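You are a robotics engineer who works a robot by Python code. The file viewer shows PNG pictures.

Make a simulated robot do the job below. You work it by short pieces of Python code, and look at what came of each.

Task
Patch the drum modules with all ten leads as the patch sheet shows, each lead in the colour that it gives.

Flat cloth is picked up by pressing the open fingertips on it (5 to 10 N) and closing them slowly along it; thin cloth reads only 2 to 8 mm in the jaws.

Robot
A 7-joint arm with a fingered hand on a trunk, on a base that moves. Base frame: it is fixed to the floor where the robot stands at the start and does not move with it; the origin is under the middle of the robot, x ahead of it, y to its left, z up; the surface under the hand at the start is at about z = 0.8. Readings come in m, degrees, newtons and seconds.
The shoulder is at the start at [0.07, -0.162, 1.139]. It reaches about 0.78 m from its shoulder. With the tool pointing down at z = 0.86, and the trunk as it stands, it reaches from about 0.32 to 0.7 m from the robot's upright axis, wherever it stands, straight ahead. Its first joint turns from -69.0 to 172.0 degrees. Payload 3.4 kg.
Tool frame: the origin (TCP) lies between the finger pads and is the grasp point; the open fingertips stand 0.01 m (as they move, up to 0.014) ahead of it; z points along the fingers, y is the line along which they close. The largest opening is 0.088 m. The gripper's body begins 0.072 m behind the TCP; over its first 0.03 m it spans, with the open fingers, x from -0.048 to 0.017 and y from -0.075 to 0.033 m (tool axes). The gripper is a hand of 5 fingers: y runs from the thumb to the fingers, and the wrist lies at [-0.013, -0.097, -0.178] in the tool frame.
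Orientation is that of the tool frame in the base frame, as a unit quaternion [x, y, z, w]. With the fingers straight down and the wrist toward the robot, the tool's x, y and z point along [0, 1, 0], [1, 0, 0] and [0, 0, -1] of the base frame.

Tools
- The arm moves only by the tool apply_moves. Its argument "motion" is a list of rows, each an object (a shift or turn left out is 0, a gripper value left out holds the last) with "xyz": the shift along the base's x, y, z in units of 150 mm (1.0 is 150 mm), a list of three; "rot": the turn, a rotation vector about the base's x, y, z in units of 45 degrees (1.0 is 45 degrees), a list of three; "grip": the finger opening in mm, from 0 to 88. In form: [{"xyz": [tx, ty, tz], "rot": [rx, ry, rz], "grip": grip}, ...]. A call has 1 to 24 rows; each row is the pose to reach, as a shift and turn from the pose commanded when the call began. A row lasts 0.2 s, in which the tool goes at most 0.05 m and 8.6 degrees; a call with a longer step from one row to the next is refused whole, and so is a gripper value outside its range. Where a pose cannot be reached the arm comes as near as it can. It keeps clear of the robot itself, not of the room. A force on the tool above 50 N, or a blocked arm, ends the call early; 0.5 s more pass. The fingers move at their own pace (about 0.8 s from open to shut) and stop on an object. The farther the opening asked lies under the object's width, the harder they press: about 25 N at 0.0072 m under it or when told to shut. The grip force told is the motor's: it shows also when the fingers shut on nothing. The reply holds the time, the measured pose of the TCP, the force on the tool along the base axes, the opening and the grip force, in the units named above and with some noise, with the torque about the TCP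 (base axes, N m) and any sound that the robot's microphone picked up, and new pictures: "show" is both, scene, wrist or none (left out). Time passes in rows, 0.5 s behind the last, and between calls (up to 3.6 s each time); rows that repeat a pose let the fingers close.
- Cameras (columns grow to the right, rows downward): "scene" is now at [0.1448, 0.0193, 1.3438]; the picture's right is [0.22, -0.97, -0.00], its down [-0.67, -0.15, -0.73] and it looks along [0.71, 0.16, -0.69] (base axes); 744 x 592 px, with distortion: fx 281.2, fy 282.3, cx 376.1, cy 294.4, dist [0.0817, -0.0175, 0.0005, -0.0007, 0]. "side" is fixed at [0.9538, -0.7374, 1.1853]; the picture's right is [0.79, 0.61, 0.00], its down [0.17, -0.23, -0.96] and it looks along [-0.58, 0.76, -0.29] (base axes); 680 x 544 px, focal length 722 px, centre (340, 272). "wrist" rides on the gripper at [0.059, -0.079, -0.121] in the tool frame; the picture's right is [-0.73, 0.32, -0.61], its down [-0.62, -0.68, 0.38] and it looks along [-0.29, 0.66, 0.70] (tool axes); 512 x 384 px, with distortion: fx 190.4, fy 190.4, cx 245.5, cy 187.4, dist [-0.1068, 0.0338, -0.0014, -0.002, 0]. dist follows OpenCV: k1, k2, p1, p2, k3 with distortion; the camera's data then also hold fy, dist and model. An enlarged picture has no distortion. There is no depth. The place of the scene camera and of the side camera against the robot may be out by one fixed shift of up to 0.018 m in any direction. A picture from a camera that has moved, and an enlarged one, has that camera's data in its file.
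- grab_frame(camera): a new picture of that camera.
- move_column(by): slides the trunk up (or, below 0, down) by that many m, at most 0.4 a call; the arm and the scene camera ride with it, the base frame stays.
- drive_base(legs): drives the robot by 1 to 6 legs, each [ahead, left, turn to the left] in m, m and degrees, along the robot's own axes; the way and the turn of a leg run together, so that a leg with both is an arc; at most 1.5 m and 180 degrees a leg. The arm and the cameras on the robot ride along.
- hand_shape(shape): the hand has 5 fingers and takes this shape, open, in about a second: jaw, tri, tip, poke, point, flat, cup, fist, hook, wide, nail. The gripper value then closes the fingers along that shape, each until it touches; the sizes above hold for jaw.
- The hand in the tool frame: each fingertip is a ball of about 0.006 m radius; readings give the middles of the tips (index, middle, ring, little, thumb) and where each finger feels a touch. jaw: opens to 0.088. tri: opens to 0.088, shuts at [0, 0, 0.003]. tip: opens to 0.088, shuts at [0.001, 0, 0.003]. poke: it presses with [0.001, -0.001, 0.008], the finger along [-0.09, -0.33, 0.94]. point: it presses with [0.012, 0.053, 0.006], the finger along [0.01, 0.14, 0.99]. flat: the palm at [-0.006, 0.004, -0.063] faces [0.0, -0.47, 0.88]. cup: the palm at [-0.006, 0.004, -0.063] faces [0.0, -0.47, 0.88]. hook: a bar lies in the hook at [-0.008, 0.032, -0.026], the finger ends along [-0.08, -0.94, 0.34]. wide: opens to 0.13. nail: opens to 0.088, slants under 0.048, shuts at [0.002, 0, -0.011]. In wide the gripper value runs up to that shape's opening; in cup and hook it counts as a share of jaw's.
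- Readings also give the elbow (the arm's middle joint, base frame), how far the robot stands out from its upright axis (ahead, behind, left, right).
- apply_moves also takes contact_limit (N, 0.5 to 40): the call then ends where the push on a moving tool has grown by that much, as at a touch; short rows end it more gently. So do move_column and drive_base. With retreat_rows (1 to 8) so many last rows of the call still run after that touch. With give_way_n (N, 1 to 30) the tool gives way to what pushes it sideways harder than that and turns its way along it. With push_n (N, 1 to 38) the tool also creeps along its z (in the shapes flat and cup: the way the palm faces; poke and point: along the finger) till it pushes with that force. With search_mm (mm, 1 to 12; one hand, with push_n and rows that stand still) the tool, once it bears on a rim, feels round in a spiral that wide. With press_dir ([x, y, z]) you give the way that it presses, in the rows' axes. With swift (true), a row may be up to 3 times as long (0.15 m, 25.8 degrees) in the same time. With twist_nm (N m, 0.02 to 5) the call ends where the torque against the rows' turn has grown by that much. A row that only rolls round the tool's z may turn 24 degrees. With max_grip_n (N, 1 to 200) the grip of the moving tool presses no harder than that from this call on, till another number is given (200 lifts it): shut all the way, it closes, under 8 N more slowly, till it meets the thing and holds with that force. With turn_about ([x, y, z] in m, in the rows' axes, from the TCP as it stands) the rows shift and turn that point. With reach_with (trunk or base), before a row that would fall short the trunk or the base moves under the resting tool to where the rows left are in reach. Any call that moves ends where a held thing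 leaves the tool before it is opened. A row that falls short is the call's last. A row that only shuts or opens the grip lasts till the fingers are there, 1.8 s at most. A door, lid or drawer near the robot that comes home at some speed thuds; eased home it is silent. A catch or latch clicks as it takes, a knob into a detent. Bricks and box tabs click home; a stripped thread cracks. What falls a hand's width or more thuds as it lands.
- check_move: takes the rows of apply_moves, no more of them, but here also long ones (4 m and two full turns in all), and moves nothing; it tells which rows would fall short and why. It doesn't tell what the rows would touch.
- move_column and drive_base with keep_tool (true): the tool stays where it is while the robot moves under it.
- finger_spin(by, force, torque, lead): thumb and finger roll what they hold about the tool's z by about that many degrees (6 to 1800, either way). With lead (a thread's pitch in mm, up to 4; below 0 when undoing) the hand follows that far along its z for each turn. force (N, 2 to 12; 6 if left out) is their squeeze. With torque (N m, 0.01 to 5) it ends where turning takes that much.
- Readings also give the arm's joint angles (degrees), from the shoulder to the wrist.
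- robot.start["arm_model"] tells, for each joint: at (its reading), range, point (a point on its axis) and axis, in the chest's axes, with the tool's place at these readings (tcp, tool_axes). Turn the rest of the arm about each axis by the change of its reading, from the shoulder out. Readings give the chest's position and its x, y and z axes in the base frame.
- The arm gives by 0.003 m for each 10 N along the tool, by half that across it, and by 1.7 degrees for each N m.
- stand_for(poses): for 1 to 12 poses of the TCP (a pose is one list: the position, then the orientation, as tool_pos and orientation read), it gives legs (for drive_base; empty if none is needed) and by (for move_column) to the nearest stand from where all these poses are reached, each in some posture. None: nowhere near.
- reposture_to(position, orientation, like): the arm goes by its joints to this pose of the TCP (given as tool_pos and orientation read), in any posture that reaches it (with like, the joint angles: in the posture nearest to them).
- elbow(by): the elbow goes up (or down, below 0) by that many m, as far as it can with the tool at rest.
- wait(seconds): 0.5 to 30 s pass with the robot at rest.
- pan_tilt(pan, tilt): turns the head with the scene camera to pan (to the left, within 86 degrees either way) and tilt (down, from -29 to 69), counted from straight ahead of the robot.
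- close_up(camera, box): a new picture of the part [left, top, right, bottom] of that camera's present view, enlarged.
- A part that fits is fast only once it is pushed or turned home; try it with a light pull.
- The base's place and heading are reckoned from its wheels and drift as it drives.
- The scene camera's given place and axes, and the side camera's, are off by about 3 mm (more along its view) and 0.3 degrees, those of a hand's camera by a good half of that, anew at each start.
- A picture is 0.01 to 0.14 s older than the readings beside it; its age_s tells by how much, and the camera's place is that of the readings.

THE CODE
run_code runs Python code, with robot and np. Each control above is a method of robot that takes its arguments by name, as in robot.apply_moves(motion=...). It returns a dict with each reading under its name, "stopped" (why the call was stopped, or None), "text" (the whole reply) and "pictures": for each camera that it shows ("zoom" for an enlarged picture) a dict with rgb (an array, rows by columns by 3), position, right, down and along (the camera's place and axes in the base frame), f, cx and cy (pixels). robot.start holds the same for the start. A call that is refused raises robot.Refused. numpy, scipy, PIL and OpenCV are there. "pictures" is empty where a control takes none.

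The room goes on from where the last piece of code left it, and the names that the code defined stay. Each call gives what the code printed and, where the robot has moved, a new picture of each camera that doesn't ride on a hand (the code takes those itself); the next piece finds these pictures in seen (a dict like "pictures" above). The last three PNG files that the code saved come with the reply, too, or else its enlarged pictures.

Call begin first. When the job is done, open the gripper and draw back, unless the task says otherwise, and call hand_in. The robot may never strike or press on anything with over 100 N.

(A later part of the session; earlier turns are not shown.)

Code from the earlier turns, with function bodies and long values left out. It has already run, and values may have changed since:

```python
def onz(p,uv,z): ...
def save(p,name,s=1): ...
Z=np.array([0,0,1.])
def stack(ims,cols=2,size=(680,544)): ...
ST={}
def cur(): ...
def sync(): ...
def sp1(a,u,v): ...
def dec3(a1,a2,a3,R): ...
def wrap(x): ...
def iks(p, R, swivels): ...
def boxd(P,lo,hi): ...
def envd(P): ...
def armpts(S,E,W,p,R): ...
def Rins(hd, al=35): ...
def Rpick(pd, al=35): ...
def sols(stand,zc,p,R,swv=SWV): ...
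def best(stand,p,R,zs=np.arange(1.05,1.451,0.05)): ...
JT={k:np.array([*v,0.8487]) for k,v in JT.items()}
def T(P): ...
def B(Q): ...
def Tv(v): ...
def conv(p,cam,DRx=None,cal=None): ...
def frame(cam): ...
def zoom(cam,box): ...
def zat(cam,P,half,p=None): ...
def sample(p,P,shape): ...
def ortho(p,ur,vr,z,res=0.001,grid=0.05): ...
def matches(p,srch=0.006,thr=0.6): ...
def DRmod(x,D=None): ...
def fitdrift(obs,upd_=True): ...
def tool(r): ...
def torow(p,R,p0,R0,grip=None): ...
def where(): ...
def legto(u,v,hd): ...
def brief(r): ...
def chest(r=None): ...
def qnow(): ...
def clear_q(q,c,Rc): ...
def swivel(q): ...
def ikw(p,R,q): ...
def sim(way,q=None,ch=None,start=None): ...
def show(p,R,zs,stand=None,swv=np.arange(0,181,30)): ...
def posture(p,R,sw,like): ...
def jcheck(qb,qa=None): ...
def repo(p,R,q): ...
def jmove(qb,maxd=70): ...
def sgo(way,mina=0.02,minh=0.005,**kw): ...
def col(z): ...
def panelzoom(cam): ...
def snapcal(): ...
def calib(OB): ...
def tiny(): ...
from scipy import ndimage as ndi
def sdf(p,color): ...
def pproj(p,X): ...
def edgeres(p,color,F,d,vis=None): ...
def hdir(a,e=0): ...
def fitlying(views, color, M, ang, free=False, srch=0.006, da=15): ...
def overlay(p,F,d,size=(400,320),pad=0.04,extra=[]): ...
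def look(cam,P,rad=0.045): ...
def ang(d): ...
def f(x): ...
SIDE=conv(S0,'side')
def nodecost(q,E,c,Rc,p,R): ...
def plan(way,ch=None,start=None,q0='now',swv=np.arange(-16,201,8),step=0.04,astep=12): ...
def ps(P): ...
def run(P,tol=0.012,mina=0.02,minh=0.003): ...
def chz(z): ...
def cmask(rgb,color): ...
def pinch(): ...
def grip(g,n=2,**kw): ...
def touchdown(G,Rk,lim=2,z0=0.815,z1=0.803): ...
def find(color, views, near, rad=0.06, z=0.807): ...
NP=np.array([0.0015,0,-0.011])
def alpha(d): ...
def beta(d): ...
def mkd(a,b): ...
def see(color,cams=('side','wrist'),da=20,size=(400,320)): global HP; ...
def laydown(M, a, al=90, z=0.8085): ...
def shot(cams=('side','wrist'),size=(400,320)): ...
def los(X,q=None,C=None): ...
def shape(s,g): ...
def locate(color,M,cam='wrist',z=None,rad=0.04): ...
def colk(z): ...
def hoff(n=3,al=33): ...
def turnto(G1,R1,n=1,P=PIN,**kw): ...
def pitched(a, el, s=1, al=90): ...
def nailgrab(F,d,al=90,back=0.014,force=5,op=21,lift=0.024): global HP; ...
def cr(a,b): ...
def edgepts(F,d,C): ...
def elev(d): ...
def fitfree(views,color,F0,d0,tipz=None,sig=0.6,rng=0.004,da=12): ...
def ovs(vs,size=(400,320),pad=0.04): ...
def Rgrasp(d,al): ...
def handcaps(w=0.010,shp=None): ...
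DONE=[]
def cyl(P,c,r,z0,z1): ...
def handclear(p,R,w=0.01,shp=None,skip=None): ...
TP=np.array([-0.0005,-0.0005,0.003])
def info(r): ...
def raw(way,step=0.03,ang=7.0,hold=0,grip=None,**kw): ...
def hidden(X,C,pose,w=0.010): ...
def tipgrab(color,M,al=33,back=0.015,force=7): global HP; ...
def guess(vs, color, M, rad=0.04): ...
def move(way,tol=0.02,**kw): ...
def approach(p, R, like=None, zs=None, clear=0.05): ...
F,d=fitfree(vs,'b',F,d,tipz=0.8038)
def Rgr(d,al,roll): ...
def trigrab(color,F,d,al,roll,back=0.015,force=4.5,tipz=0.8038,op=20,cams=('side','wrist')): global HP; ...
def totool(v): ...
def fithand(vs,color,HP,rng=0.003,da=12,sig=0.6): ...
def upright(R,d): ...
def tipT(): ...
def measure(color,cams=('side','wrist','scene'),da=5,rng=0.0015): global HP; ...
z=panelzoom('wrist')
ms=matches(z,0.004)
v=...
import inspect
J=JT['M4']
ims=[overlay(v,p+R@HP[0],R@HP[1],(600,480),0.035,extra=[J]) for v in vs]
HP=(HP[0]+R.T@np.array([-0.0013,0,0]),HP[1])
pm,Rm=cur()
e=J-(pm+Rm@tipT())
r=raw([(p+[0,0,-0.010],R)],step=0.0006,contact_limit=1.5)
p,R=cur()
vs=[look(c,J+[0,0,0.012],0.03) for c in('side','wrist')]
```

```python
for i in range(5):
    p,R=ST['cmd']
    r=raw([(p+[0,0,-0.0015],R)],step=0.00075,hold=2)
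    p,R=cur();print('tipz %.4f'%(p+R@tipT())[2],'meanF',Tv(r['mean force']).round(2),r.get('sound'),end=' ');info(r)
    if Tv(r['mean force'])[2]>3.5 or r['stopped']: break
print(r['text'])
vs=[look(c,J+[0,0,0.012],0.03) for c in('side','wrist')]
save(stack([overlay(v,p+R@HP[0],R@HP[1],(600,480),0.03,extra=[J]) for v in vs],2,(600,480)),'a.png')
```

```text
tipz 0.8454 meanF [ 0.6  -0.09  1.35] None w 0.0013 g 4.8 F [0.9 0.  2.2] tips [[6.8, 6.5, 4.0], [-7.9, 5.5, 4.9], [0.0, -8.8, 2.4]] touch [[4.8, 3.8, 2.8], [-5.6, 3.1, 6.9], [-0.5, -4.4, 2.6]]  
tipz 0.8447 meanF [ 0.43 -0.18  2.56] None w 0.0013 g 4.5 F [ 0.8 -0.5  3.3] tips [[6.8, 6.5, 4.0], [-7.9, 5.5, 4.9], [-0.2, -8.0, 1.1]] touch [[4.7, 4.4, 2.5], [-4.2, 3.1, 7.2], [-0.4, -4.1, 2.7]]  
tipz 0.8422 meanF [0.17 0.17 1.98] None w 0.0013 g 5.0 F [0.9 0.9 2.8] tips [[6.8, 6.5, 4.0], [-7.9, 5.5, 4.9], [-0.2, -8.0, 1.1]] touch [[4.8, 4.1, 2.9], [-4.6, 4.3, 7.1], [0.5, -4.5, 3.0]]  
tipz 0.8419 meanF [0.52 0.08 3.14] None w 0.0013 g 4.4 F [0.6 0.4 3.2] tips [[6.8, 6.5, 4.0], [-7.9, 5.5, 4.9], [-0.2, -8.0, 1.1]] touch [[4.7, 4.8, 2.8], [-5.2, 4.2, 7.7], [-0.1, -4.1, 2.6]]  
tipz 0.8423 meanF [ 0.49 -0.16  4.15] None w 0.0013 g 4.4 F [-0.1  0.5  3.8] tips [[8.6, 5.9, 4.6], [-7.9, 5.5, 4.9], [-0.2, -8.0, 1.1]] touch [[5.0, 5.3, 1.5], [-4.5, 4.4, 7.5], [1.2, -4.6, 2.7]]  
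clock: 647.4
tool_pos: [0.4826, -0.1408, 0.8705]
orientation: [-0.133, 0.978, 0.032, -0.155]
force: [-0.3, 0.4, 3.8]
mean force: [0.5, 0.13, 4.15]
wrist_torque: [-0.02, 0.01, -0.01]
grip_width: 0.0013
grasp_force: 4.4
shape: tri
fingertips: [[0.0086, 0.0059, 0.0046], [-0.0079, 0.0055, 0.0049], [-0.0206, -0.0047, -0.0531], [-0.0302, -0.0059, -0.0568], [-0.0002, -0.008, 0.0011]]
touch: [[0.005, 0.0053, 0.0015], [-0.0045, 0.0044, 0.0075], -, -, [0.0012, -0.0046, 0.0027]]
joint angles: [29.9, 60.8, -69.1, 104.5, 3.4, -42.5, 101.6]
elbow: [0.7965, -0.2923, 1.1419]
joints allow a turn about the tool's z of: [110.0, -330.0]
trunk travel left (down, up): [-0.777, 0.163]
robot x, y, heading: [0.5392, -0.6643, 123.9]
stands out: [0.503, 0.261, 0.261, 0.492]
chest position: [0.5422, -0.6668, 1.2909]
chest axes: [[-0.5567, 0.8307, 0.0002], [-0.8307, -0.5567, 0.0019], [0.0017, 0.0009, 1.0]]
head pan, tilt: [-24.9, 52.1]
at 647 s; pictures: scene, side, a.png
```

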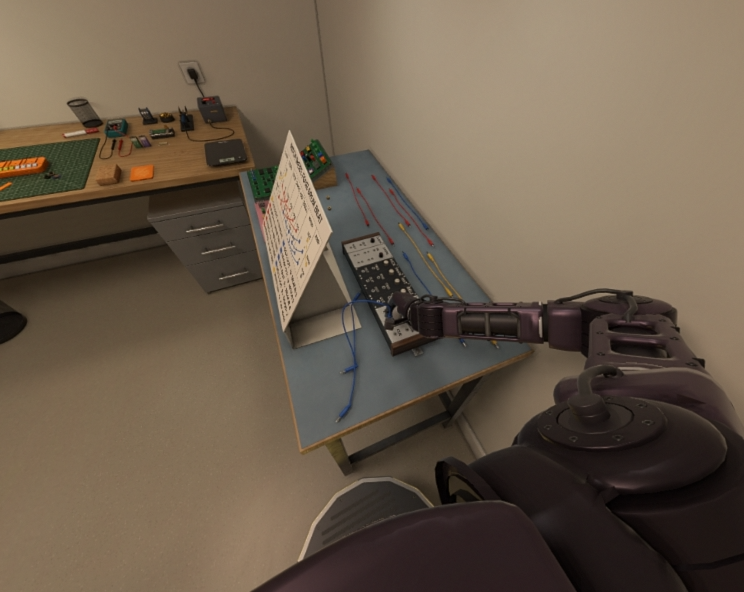

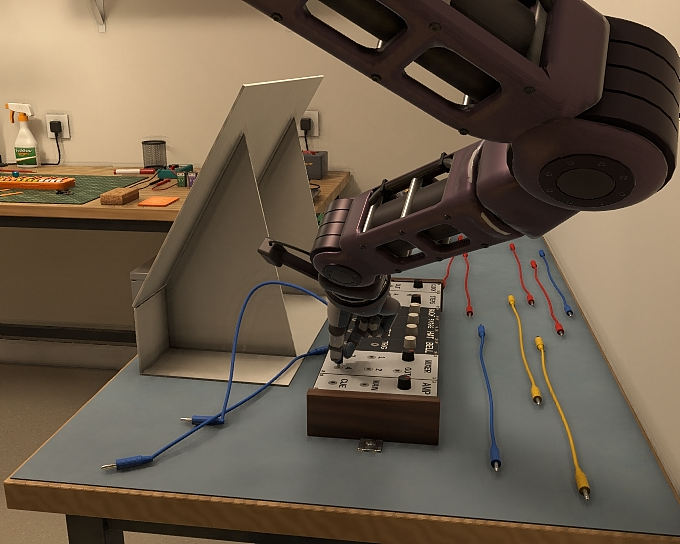

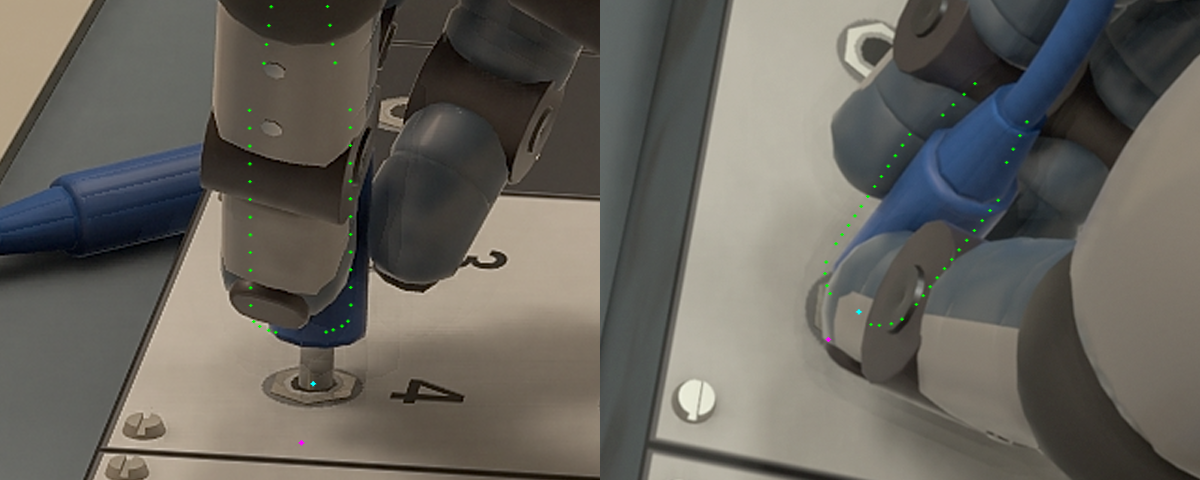

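```python
p,R=ST['cmd'];print(p-cur()[0]);ST['cmd']=(p,R)
raw([(p+[0.001,0,0],R)])
for i in range(6):
    p,R=ST['cmd']
    r=raw([(p+[0,0,-0.0012],R)],step=0.0006,hold=2)
    p,R=cur();print('tip',(p+R@tipT()),'meanF',Tv(r['mean force']).round(2),[l for l in r['text'].split('\n') if 'sound' in l or 'heard' in l],end=' ');info(r)
    if Tv(r['mean force'])[2]>9 or r['stopped']: break
vs=[look(c,J+[0,0,0.012],0.03) for c in('side','wrist')]
save(stack([overlay(v,p+R@HP[0],R@HP[1],(600,480),0.03,extra=[J]) for v in vs],2,(600,480)),'a.png')
```

```text
[ 0.0011  0.0003 -0.0044]
tip [ 0.3641 -0.3698  0.8419] meanF [-0.54 -0.11  5.02] [] w 0.0013 g 4.4 F [-0. -0.  5.] tips [[8.6, 5.9, 4.6], [-7.9, 5.5, 4.9], [-0.2, -8.0, 1.1]] touch [[5.0, 3.9, 2.8], [-4.1, 3.6, 6.9], [0.3, -4.1, 2.8]]  
tip [ 0.3649 -0.3694  0.8388] meanF [-1.4  -0.38  5.11] [] w 0.0014 g 3.8 F [-1.  -0.8  5.2] tips [[8.6, 5.9, 4.6], [-8.0, 4.9, 3.0], [-0.2, -8.0, 1.1]] touch [[5.4, 4.0, 2.7], [-4.0, 2.8, 7.2], [0.3, -3.5, 3.1]]  
tip [ 0.3658 -0.3685  0.8372] meanF [-1.04 -0.49  5.46] [] w 0.0011 g 3.7 F [-0.6 -1.   4.2] tips [[8.6, 5.9, 4.6], [-8.0, 4.9, 3.0], [-0.2, -8.0, 1.1]] touch [[4.7, 4.8, 2.2], [-4.1, 2.5, 7.3], [0.0, -4.2, 2.1]]  
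tip [ 0.3648 -0.3688  0.8372] meanF [ 0.17 -0.84  5.4 ] [] w 0.0004 g 4.4 F [ 1.1 -1.3  5.6] tips [[8.6, 5.9, 4.6], [-8.0, 4.9, 3.0], [-0.2, -8.0, 1.1]] touch [[5.2, 4.2, 2.3], [-3.6, 2.8, 8.2], [0.0, -3.2, 2.8]]  
tip [ 0.3644 -0.3696  0.8344] meanF [ 0.77 -0.09  5.5 ] [] w 0.0009 g 4.3 F [0.9 0.  5.2] tips [[8.6, 5.9, 4.6], [-7.1, 5.5, 2.2], [-0.2, -8.0, 1.1]] touch [[4.5, 4.8, 3.2], [-3.7, 2.8, 7.8], [-0.7, -3.8, 3.2]]  
tip [ 0.3657 -0.3701  0.8349] meanF [1.36 0.31 7.57] [] w 0.0012 g 4.1 F [ 1.8 -0.2  5.8] tips [[8.6, 5.9, 4.6], [-6.3, 6.4, 3.8], [-0.2, -8.0, 1.1]] touch [[4.8, 5.1, 3.1], [-4.1, 2.9, 8.0], [0.2, -3.3, 2.3]]
at 654 s; pictures: scene, side, a.png
```

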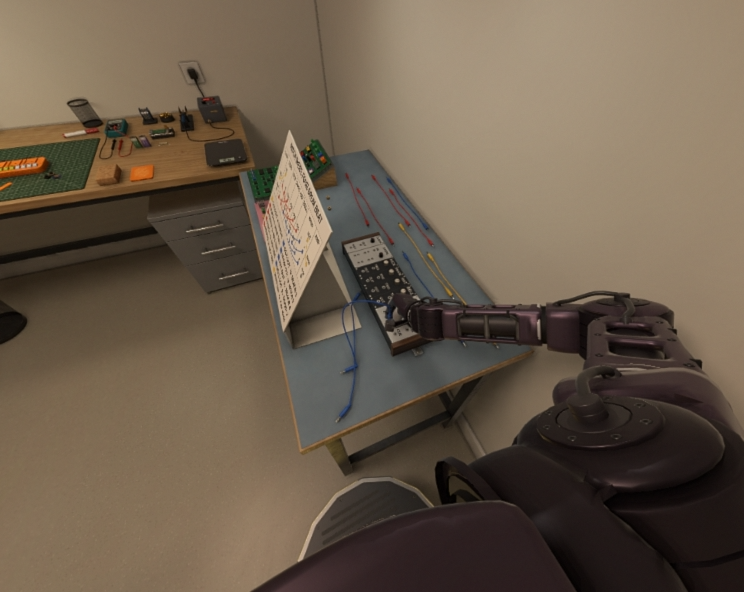

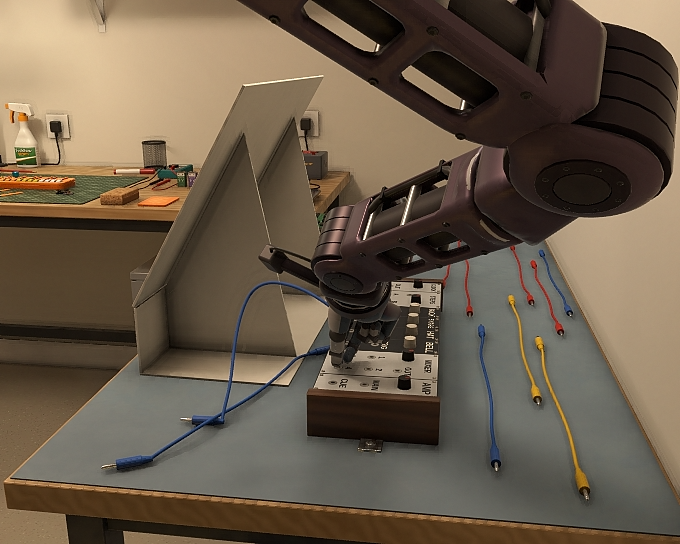

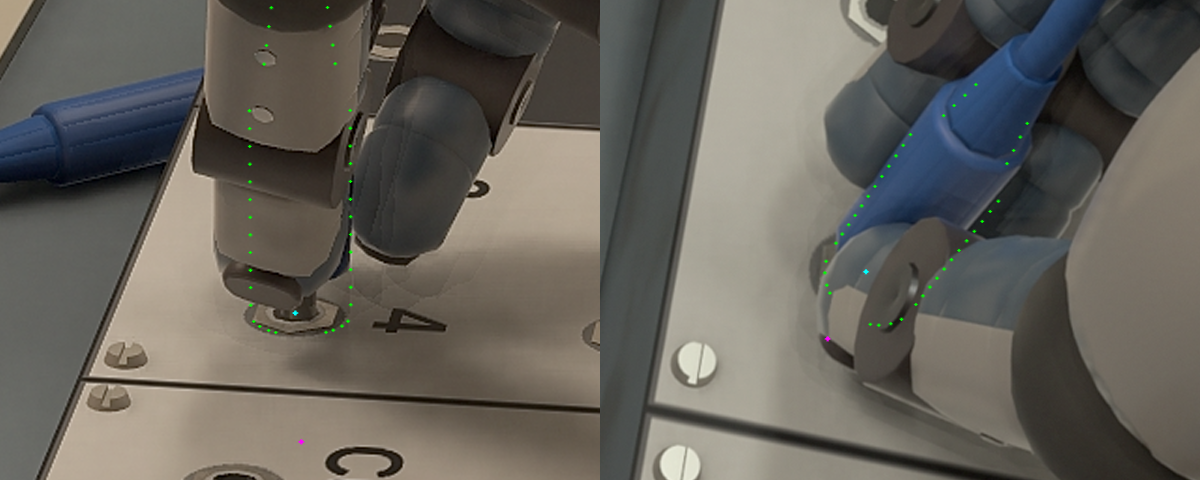

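```python
sync();p,R=cur()
r=raw([(p+[0,0,0.001],R)],grip=12,hold=3);info(r)
sync();p,R=cur()
r=raw([(p+[0,0,0.009],R)],step=0.003,hold=2);info(r)
p,R=cur()
vs=[look(c,J+[0,0,0.016],0.03) for c in('side','wrist')]
save(stack([overlay(v,J+[0,0,0.005],-Z,(600,480),0.03,extra=[J]) for v in vs],2,(600,480)),'a.png')
print('TP',p+R@TP)
```

```text
w 0.0106 g 0.1 F [ 0.2 -0.   0.4] tips [[8.4, 13.5, 4.1], [-7.3, 12.1, 2.4], [0.0, -12.0, 3.7]] touch [None, None, None]  
w 0.0114 g 0.1 F [ 0.8  0.4 -0.2] tips [[7.8, 12.2, 4.1], [-7.3, 12.1, 2.4], [0.2, -12.4, 1.5]] touch [None, None, None]  
TP [ 0.3692 -0.3712  0.8702]
at 656 s; pictures: scene, side, a.png
```

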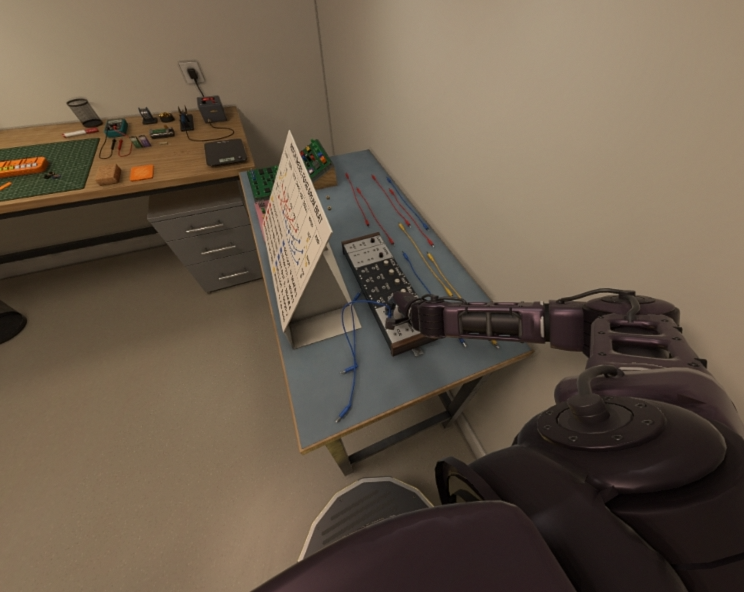

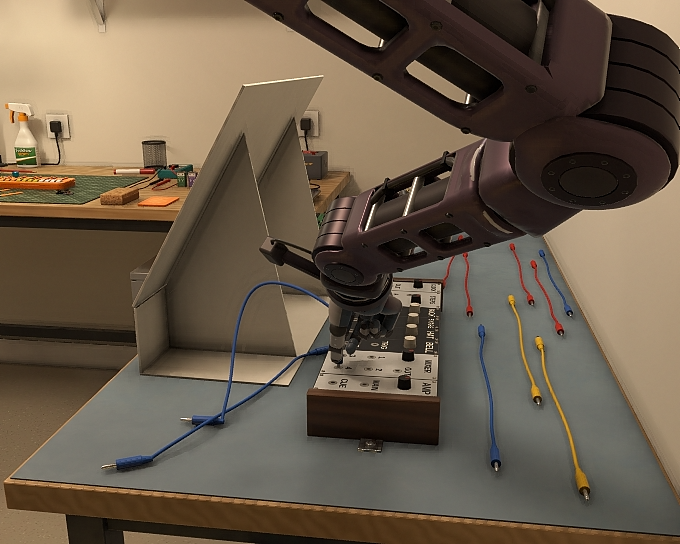

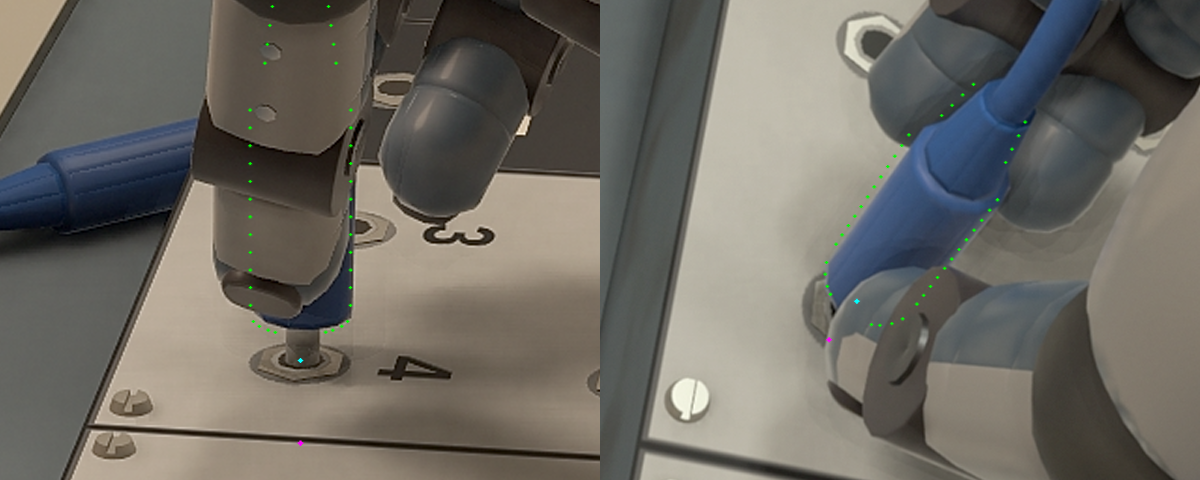

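```python
p,R=cur();e=J-(p+R@tipT());print(e)
r=raw([(p+[e[0],e[1],0.002],R)],hold=2)
r=grip(0,6,max_grip_n=9);info(r);print(Tv(r['mean force']))
for i in range(8):
    p,R=ST['cmd']
    r=raw([(p+[0,0,-0.0015],R)],step=0.00075,hold=2)
    p,R=cur();print('tip',(p+R@tipT()),'meanF',Tv(r['mean force']).round(2),[k for k in r if k not in ST.get('keys',r)],end=' ');info(r);ST['keys']=list(r)
    if Tv(r['mean force'])[2]>12 or r['stopped']: break
print(r['text'][:300])
vs=[look(c,J+[0,0,0.012],0.03) for c in('side','wrist')]
save(stack([overlay(v,J,-Z,(600,480),0.03,extra=[J]) for v in vs],2,(600,480)),'a.png')
```

```text
[-0.0019 -0.0007  0.007 ]
w 0.0001 g 4.9 F [0.1 0.3 0.6] tips [[8.8, 7.2, 3.4], [-8.0, 4.1, 1.3], [-0.4, -7.8, 3.6]] touch [[6.3, 4.8, 2.7], None, [1.2, -4.3, 2.8]]  
[-0.3071 -0.0258  0.0998]
tip [ 0.3663 -0.3697  0.8448] meanF [-0.15 -0.5   0.47] [] w 0.0011 g 6.4 F [-0.6 -0.9  0.1] tips [[8.8, 7.2, 3.4], [-7.9, 2.6, 2.2], [-0.9, -6.9, 2.2]] touch [[5.9, 4.8, 2.0], None, [0.6, -3.4, 3.2]]  
tip [ 0.3653 -0.3703  0.8435] meanF [ 0.13 -1.14  3.97] [] w 0.0007 g 9.3 F [-0.2 -0.3  4.3] tips [[8.1, 9.0, 3.9], [-7.6, 1.9, 0.7], [-0.9, -6.9, 2.2]] touch [[5.3, 6.2, 1.7], [-2.9, 0.9, 1.7], [1.2, -3.4, 2.4]]  
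tip [ 0.3658 -0.3702  0.8429] meanF [-0.69 -0.31  6.06] [] w 0.0007 g 8.9 F [ 0.2 -0.9  6.2] tips [[7.7, 8.3, 5.0], [-7.6, 1.9, 0.7], [-0.6, -6.3, 2.1]] touch [[6.9, 6.6, 2.8], [-2.3, 0.2, 2.6], [1.3, -3.5, 2.4]]  
tip [ 0.3658 -0.3698  0.8425] meanF [-0.99 -1.23  6.49] [] w 0.0007 g 8.7 F [-0.8 -1.3  7. ] tips [[7.7, 8.3, 5.0], [-7.6, 1.9, 0.7], [-0.6, -6.3, 2.1]] touch [[5.8, 6.2, 2.7], [-3.6, 0.9, 2.1], [0.7, -3.4, 3.2]]  
tip [ 0.3672 -0.3714  0.8428] meanF [-0.65 -0.94  8.33] [] w 0.0007 g 9.4 F [ 0.6 -2.   8.1] tips [[7.7, 8.3, 5.0], [-8.2, 0.6, 1.2], [-0.6, -6.3, 2.1]] touch [[5.9, 6.3, 1.7], [-2.8, -0.2, 2.6], [0.9, -2.1, 3.1]]  
tip [ 0.3654 -0.3685  0.8412] meanF [-1.29 -2.58  9.25] [] w 0.0000 g 9.0 F [-0.8 -2.3  8.6] tips [[7.8, 6.8, 4.9], [-8.2, 0.6, 1.2], [-1.0, -6.3, 2.3]] touch [[6.1, 5.3, 1.6], [-2.8, 0.3, 2.3], [0.9, -4.6, 3.1]]  
tip [ 0.365  -0.3688  0.84  ] meanF [-1.53 -1.87  8.78] [] w 0.0002 g 8.6 F [-0.7 -2.3  8.6] tips [[7.8, 6.8, 4.9], [-8.2, 0.6, 1.2], [-1.0, -6.3, 2.3]] touch [[6.0, 4.8, 2.1], [-2.7, -0.4, 2.1], [0.5, -2.6, 2.6]]  
tip [ 0.3653 -0.3706  0.8385] meanF [-1.05 -1.82  9.23] [] w 0.0012 g 8.7 F [-1.1 -2.5  9.4] tips [[7.8, 6.8, 4.9], [-7.6, 2.5, 1.0], [0.4, -6.7, 2.1]] touch [[5.8, 6.6, 2.4], [-2.8, 0.9, 1.4], [0.8, -2.5, 2.6]]  
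clock: 666.5
tool_pos: [0.4844, -0.1407, 0.8667]
orientation: [-0.134, 0.978, 0.032, -0.157]
force: [0.4, -2.7, 9.4]
mean force: [0.03, -2.07, 9.24]
wrist_torque: [-0.03, 0.03, -0.01]
grip_width: 0.0012
grasp_force: 8.7
shape: tri
fingertips: [[0.0078, 0.0068, 0.0049], [-0.0076, 0.0025, 0.001], [-0.
at 667 s; pictures: scene, side, a.png
```

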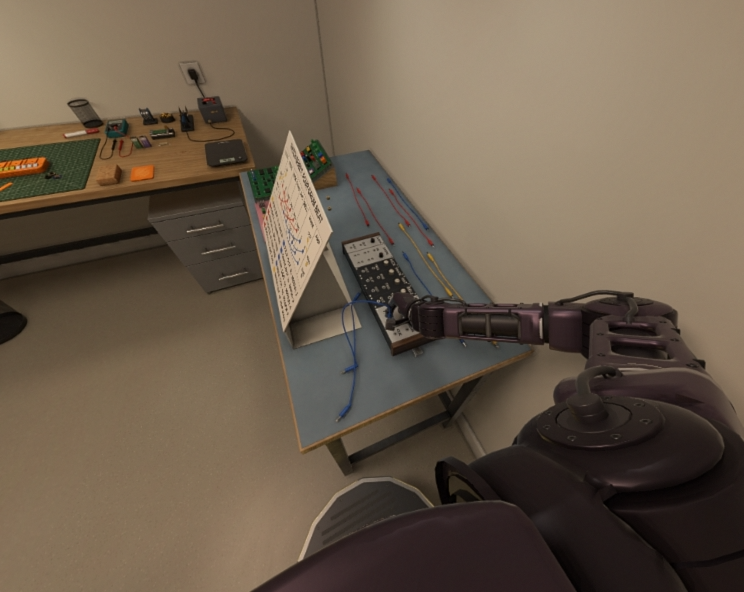

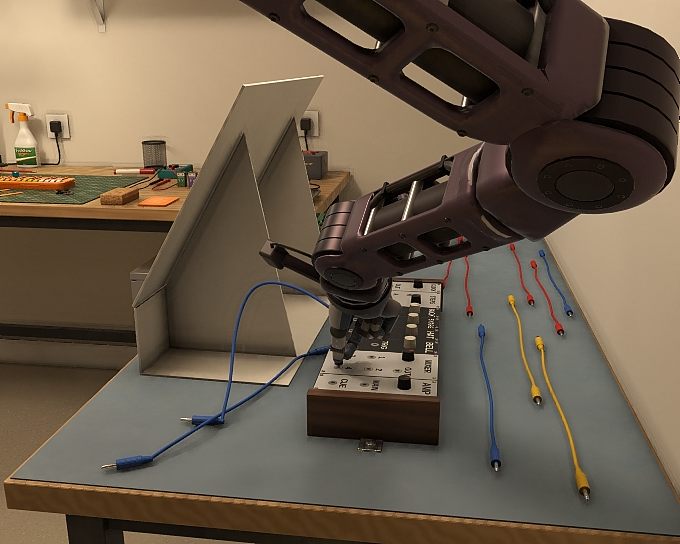

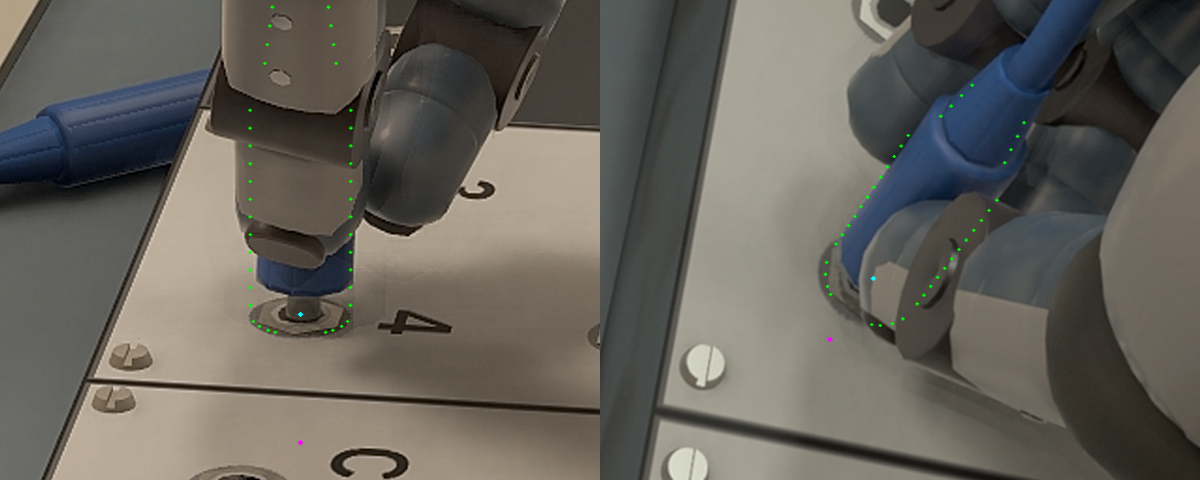

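```python
p,R=ST['cmd']
r=raw([(p+[-0.0002,-0.0004,0.001],R)],grip=0,hold=5,max_grip_n=16);info(r);print(Tv(r['mean force']))
for i in range(8):
    p,R=ST['cmd']
    r=raw([(p+[0,0,-0.0015],R)],step=0.00075,hold=2)
    p,R=cur();print('tip',(p+R@tipT()),'meanF',Tv(r['mean force']).round(2),[(k,r[k]) for k in r if k not in ST['keys']],end=' ');info(r)
    if Tv(r['mean force'])[2]>16 or r['stopped']: break
vs=[look(c,J+[0,0,0.012],0.03) for c in('side','wrist')]
save(stack([overlay(v,J,-Z,(600,480),0.03,extra=[J]) for v in vs],2,(600,480)),'a.png')
```

```text
w 0.0009 g 16.3 F [-3.4 -5.5  6. ] tips [[8.4, 4.5, 3.2], [-9.2, -0.1, 0.5], [-2.0, -4.1, 0.7]] touch [[6.7, 6.3, -2.5], None, [-2.5, -1.1, 0.8]]  
[-2.5973 -5.1101  6.1731]
tip [ 0.3627 -0.3718  0.8359] meanF [-4.04 -4.7   8.35] [] w 0.0010 g 16.3 F [-4.6 -5.   9.2] tips [[8.4, 4.5, 3.2], [-9.2, -0.1, 0.5], [-2.0, -4.1, 0.7]] touch [[6.7, 6.8, -3.5], None, [-1.9, -1.1, 1.7]]  
tip [ 0.364  -0.3727  0.8352] meanF [-4.93 -4.05 10.01] [] w 0.0010 g 15.6 F [-4.3 -3.4 10. ] tips [[8.4, 4.5, 3.2], [-9.2, -0.1, 0.5], [-2.0, -4.1, 0.7]] touch [[6.7, 6.5, -3.9], None, [-1.3, -0.4, 1.1]]  
tip [ 0.3626 -0.3741  0.8356] meanF [-4.14 -5.6  11.51] [] w 0.0010 g 16.3 F [-2.9 -6.1 11.5] tips [[8.4, 4.5, 3.2], [-9.2, -0.1, 0.5], [-2.0, -4.1, 0.7]] touch [[6.4, 6.8, -3.8], None, [-2.0, 0.3, 0.8]]  
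tip [ 0.3627 -0.3741  0.8351] meanF [-4.2  -5.6  12.87] [] w 0.0011 g 15.7 F [-4.8 -6.3 12.7] tips [[8.4, 4.5, 3.2], [-9.2, -0.1, 0.5], [-2.0, -4.1, 0.7]] touch [[6.6, 7.3, -4.2], None, [-2.0, -0.5, 1.7]]  
tip [ 0.3641 -0.3728  0.8328] meanF [-4.51 -5.35 13.44] [] w 0.0011 g 16.1 F [-4.1 -5.7 12.8] tips [[8.4, 4.5, 3.2], [-9.2, -0.1, 0.5], [-2.0, -4.1, 0.7]] touch [[6.8, 7.3, -3.9], None, [-2.1, -0.2, 1.0]]  
tip [ 0.3643 -0.3719  0.8303] meanF [-3.71 -5.16 12.18] [('heard', 'snap')] w 0.0012 g 16.2 F [-2.4 -5.5 12.3] tips [[8.4, 4.5, 3.2], [-9.2, -0.1, 0.5], [-2.0, -4.1, 0.7]] touch [[6.9, 9.2, -7.3], None, [-1.7, -0.1, 1.2]]  
tip [ 0.3643 -0.3725  0.8282] meanF [-3.88 -6.26  9.8 ] [] w 0.0012 g 15.9 F [-3.7 -6.2  9.1] tips [[7.7, 3.0, 2.7], [-9.2, -0.1, 0.5], [-2.0, -4.1, 0.7]] touch [[7.1, 9.2, -9.7], None, [-2.1, 0.1, 1.5]]  
tip [ 0.3642 -0.3725  0.8277] meanF [-3.51 -5.92 11.16] [] w 0.0014 g 16.4 F [-3.9 -6.3 12. ] tips [[7.7, 3.0, 2.7], [-9.2, -0.1, 0.5], [-0.8, -3.3, 1.0]] touch [[7.0, 9.4, -11.4], None, [-1.9, -0.7, 2.1]]
at 675 s; pictures: scene, side, a.png
```

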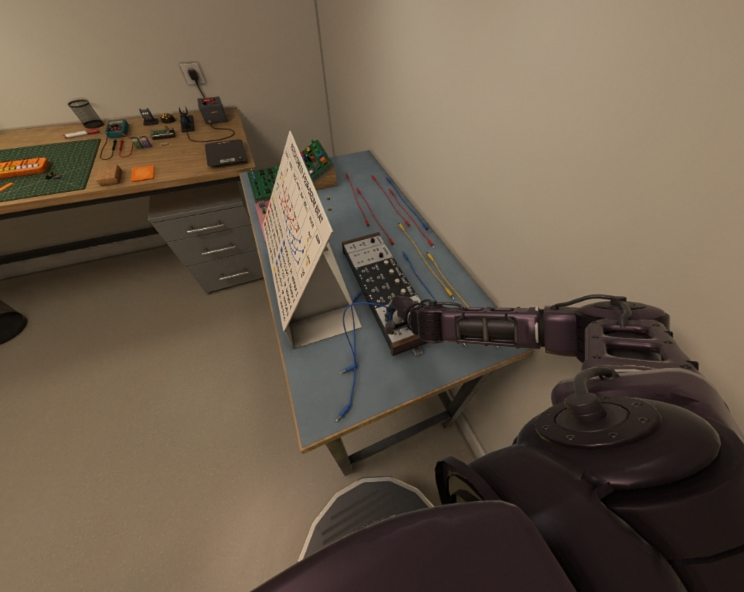

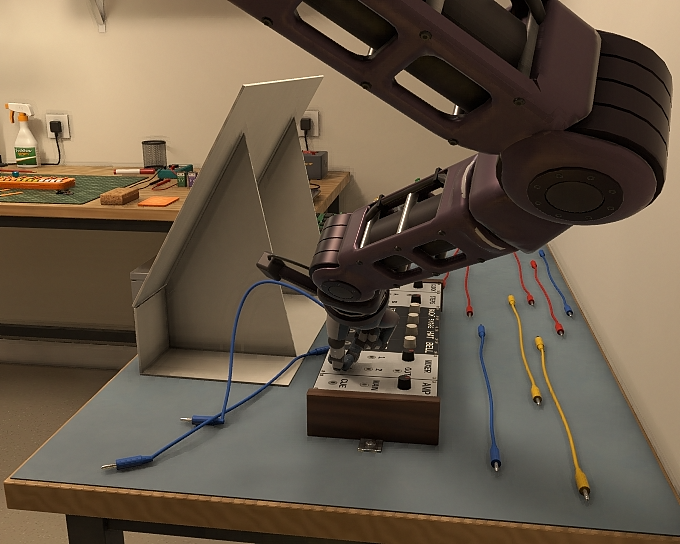

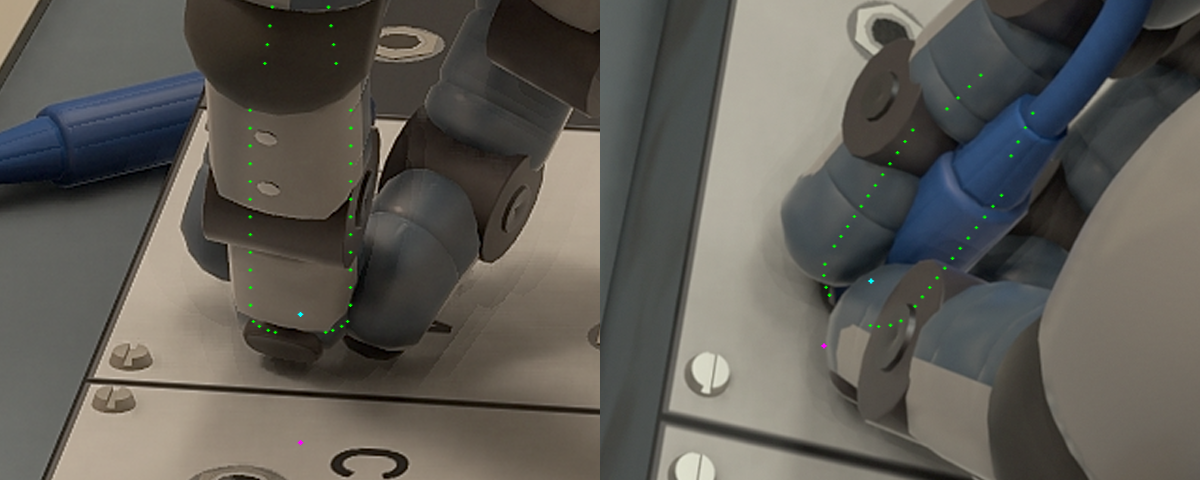

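```python
sync();p,R=cur()
r=raw([(p+[0,0,0.001],R)],hold=1,max_grip_n=4.5);info(r)
r=grip(18,5);info(r)
sync();p,R=cur();print('TP',p+R@TP)
vs=[look(c,J+[0,0,0.012],0.03) for c in('side','wrist')]
save(stack([overlay(v,J,-Z,(600,480),0.03,extra=[J]) for v in vs],2,(600,480)),'a.png')
```

```text
w 0.0014 g 5.4 F [-1.7 -4.6  9.9] tips [[8.0, 4.5, 2.9], [-8.4, 1.3, 0.9], [0.2, -4.9, 0.9]] touch [[8.2, 9.8, -11.9], None, [-1.8, -2.4, 3.8]]  
w 0.0195 g 0.1 F [0.7 1.9 3.8] tips [[7.0, 15.0, 3.8], [-7.0, 15.0, 2.8], [0.1, -15.8, 1.1]] touch [None, None, [-4.1, -18.3, 8.8]]  
TP [ 0.3669 -0.3741  0.8581]
at 679 s; pictures: scene, side, a.png
```

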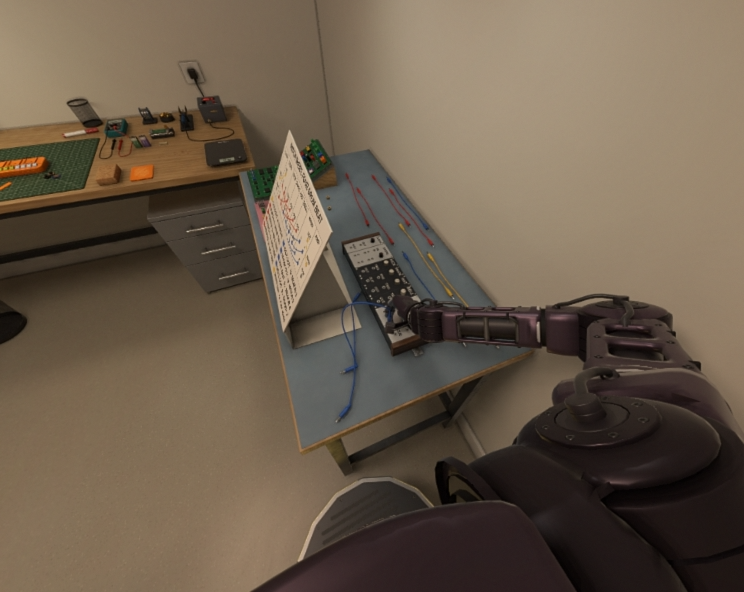

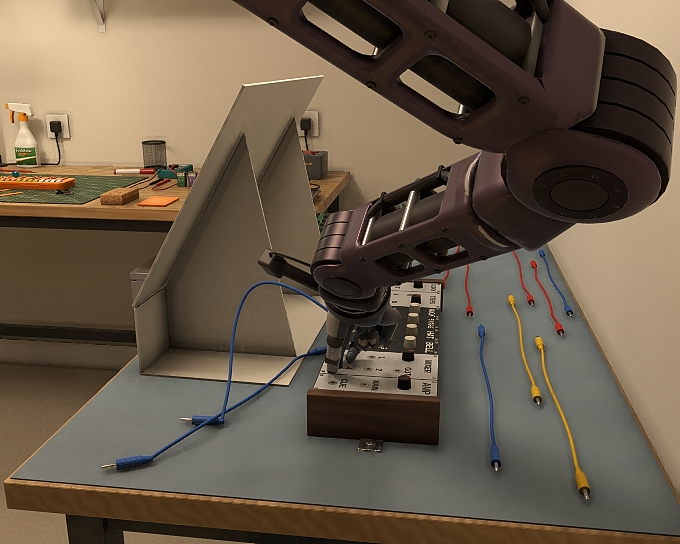

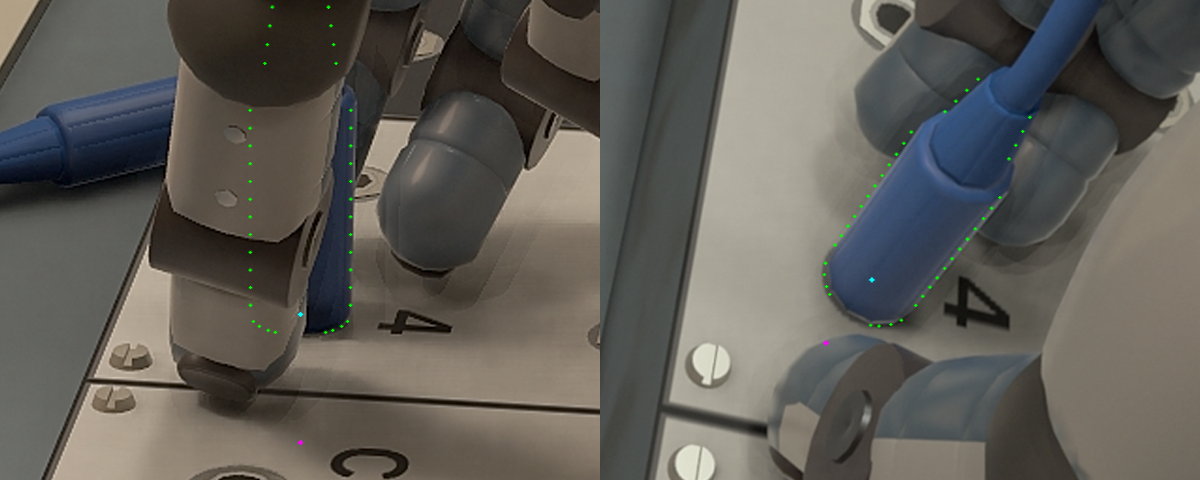

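```python
DONE.append('M4')
p,R=ST['cmd'];r=raw([(p+[0,0,0.03],R)],step=0.004,hold=1,contact_limit=6);info(r)
p,R=cur();r=raw([(p+[0.02,0,0.06],R)],step=0.01,hold=1);info(r)
v1=look('side',np.array([0.28,-0.40,0.86]),0.15);v2=look('scene',np.array([0.28,-0.40,0.83]),0.17)
save(stack([v1,v2],2,(680,544)),'a.png')
```

```text
w 0.0184 g 0.1 F [-0.5 -0.7 -1.1] tips [[7.0, 15.0, 3.8], [-7.0, 15.0, 2.8], [-0.4, -16.5, 2.1]] touch [None, None, None]  
w 0.0184 g 0.1 F [0.1 0.2 0.4] tips [[7.0, 15.0, 3.8], [-7.0, 15.0, 2.8], [-0.4, -16.5, 2.1]] touch [None, None, None]
at 683 s; pictures: scene, side, a.png
```

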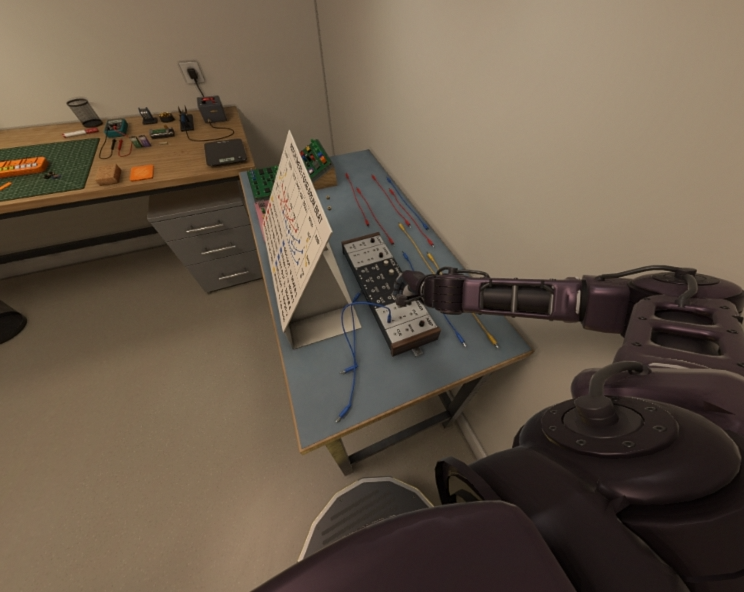

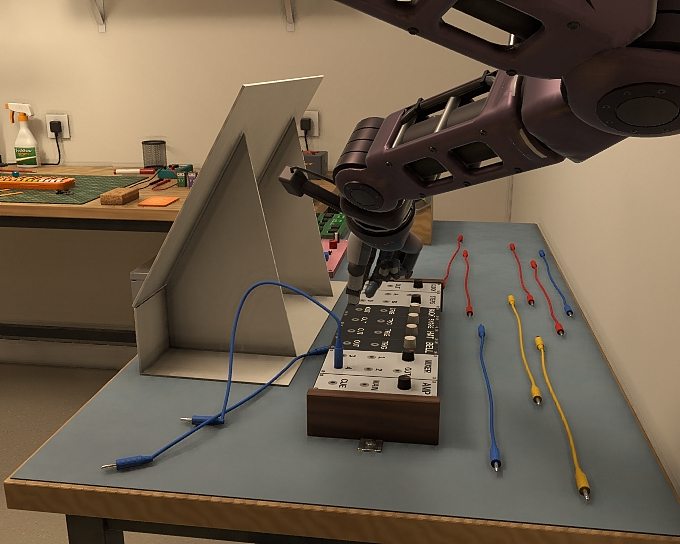

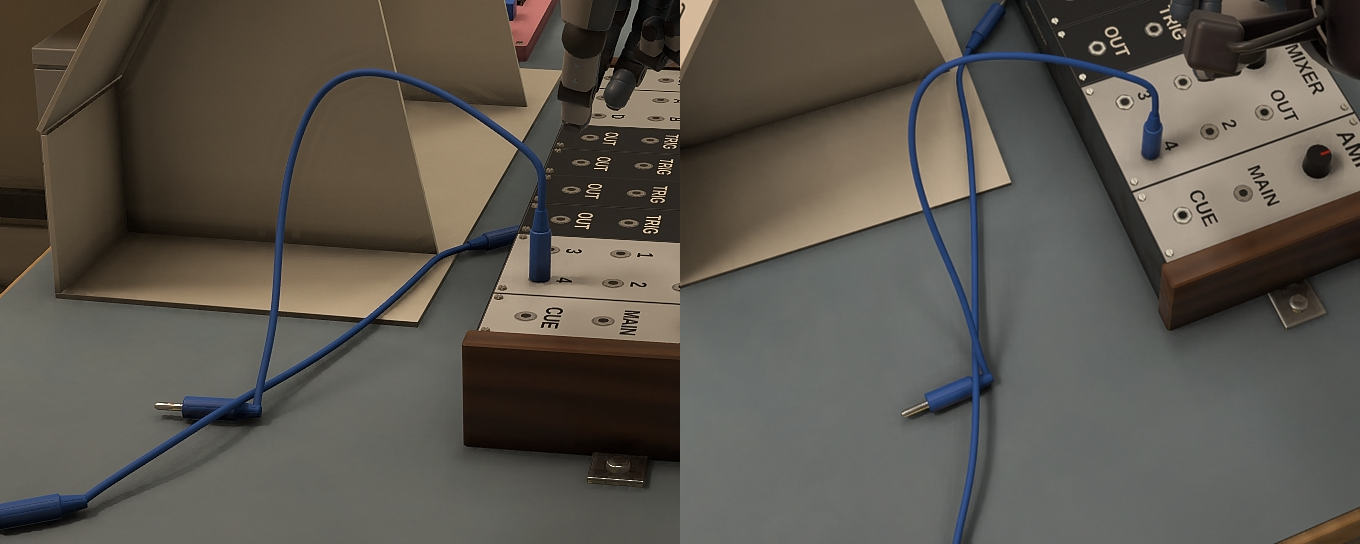

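```python
vA=look('scene',np.array([0.19,-0.47,0.807]),0.09);vB=look('side',np.array([0.19,-0.47,0.807]),0.09)
save(stack([ortho(vA,(0.07,0.31),(-0.57,-0.33),0.807,0.0004),ortho(vB,(0.07,0.31),(-0.57,-0.33),0.807,0.0004)],2,(600,600)),'a.png')
F4,d4,e=find('b',[vA,vB],np.array([0.16,-0.52,0.807]),0.04)[0];print(F4,ang(d4),e)
G=F4-0.014*d4
for al in (90,-90,75):
    R=Rpick(ang(d4),al);print(al);show(G-R@NP,R,[1.29,1.4])
```

```text
[ 0.1747 -0.5331  0.807 ] -151.49985581502483 0.3371734533572897
90
 z 1.29 sw 120 [  71.    6. -134.   76.  111.  -68. -142.] cl 0.037 self 0.105 m 12
 z 1.29 sw 120 [  71.    6. -134.   76.  -69.   68.   38.] cl 0.037 self 0.105 m 12
 z 1.40 sw 120 [  50.   -6. -137.   34.  115.  -69. -163.] cl 0.037 self 0.052 m 8
 z 1.40 sw 120 [  50.   -6. -137.   34.  -65.   69.   17.] cl 0.037 self 0.052 m 9
-90
 z 1.29 sw   0 [-21.   6. -15. 114.   7. -56. -12.] cl 0.037 self 0.009 m 25
 z 1.29 sw  30 [-10.  26. -37. 114.   2. -54.  21.] cl 0.037 self 0.089 m 27
 z 1.29 sw  60 [ 12.  41. -69. 114.  -5. -54.  54.] cl 0.037 self 0.125 m 26
 z 1.29 sw  90 [  42.   41. -108.  114.   -9.  -58.   86.] cl 0.037 self 0.136 m 23
 z 1.29 sw 120 [  65.   28. -141.  114.  -11.  -62.  117.] cl 0.037 self 0.132 m 6
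 z 1.40 sw   0 [-15.   4. -15.  85.  11. -33. -17.] cl 0.037 self 0.023 m 27
 z 1.40 sw  30 [ -7.  21. -41.  85.  -4. -31.  25.] cl 0.037 self 0.072 m 43
 z 1.40 sw  60 [ 11.  31. -72.  85. -16. -35.  64.] cl 0.037 self 0.097 m 45
 z 1.40 sw  90 [  32.   31. -107.   85.  -21.  -42.   97.] cl 0.037 self 0.104 m 38
 z 1.40 sw 120 [  49.   21. -138.   85.  -20.  -50.  125.] cl 0.037 self 0.100 m 8
75
 z 1.29 sw 120 [  70.   12. -132.   75.  119.  -65. -160.] cl 0.038 self 0.112 m 12
 z 1.29 sw 120 [  70.   12. -132.   75.  -61.   65.   20.] cl 0.038 self 0.112 m 15
 z 1.40 sw 120 [  49.   -2. -133.   30.  -56.   70.   -3.] cl 0.038 self 0.056 m 10
at 683 s; pictures: a.png
```

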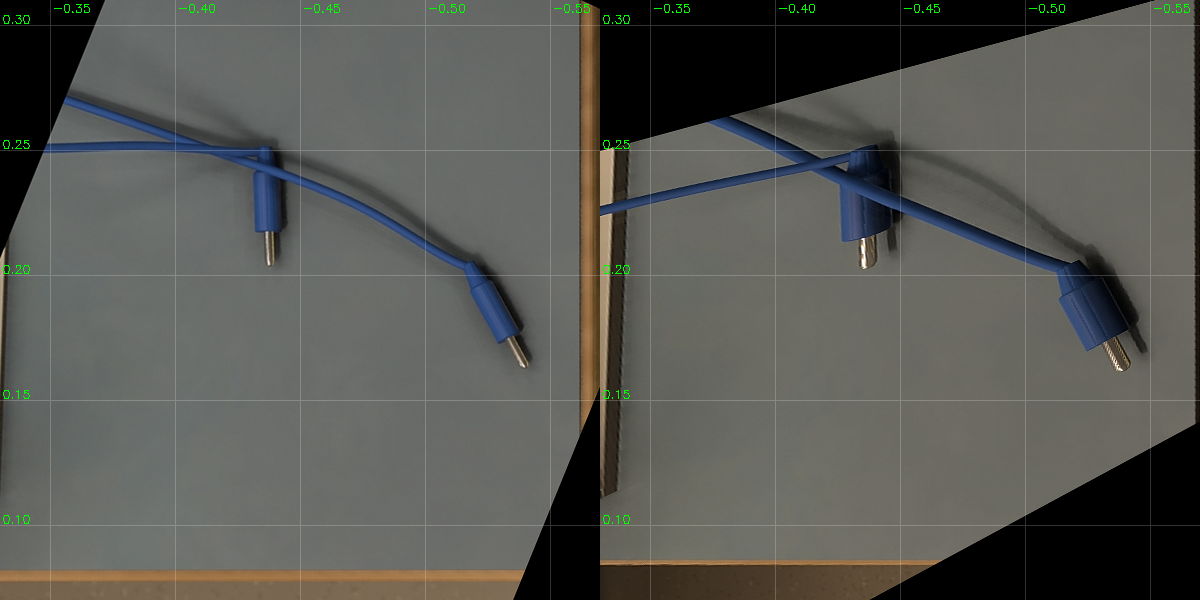

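```python
p,R=cur();sgo([(p+[0.0,-0.03,0.05],R)],quiet=True)
col(1.37)
shape('nail',21)
R=Rpick(ang(d4),-90);G=F4-0.014*d4
approach(G+[0.02,0,0.2]-R@NP,R,like=[0,30,-55,85,-10,-35,45])
sgo([(G+[0,0,0.045]-R@NP,R)])
F,d,e,v=locate('b',G);save(overlay(v,F,d),'a.png')
```

```text
!! clock: 683.7
tool_pos: [0.5172, -0.1522, 0.9784]
orientation: [-0.135, 0.978, 0.033, -0.155]
force: [0.6, 0.8, 0.6]
wrist_torque: [0.0, 0.01, 0.02]
grip_width: 0.0184
grasp_force: 0.1
shape: tri
fingertips: [[0.007, 0.015, 0.0038], [-0.007, 0.015, 0.0028], [-0.0207, -0.0053, -0.0459], [-0.0295, -0.0064, -0.0515], [-0.0004, -0.0165, 0.0021]]
joint angles: [33.9, 77.6, -63.9, 125.5, 18.0, -49.3, 96.5]
elbow: [0.8502, -0.3052, 1.2246]
joints allow a turn about the tool's z of: [30.0, -30.0]
trunk travel left (down, up): [-0.777, 0.163]
robot x, y, heading: [0.5392, -0.6643, 123.9]
stands out: [0.481, 0.261, 0.261, 0.529]
chest position: [0.543, -0.6656, 1.2902]
chest axes: [[-0.5567, 0.8307, -0.0002], [-0.8307, -0.5567, 0.0022], [0.0017, 0.0014, 1.0]]
head pan, tilt: [-24.9, 52.1]
Traceback (most recent call last):
  File "code103", line 1, in <module>
    p,R=cur();sgo([(p+[0.0,-0.03,0.05],R)],quiet=True)
              ~~~^^^^^^^^^^^^^^^^^^^^^^^^^^^^^^^^^^^^^
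  File "code24", line 9, in sgo
    if r['stopped'] or np.linalg.norm(cur()[0]-way[-1][0])>0.008: raise RuntimeError('stopped short')
                                                                  ^^^^^^^^^^^^^^^^^^^^^^^^^^^^^^^^^^^
RuntimeError: stopped short
at 684 s; pictures: scene, side
```

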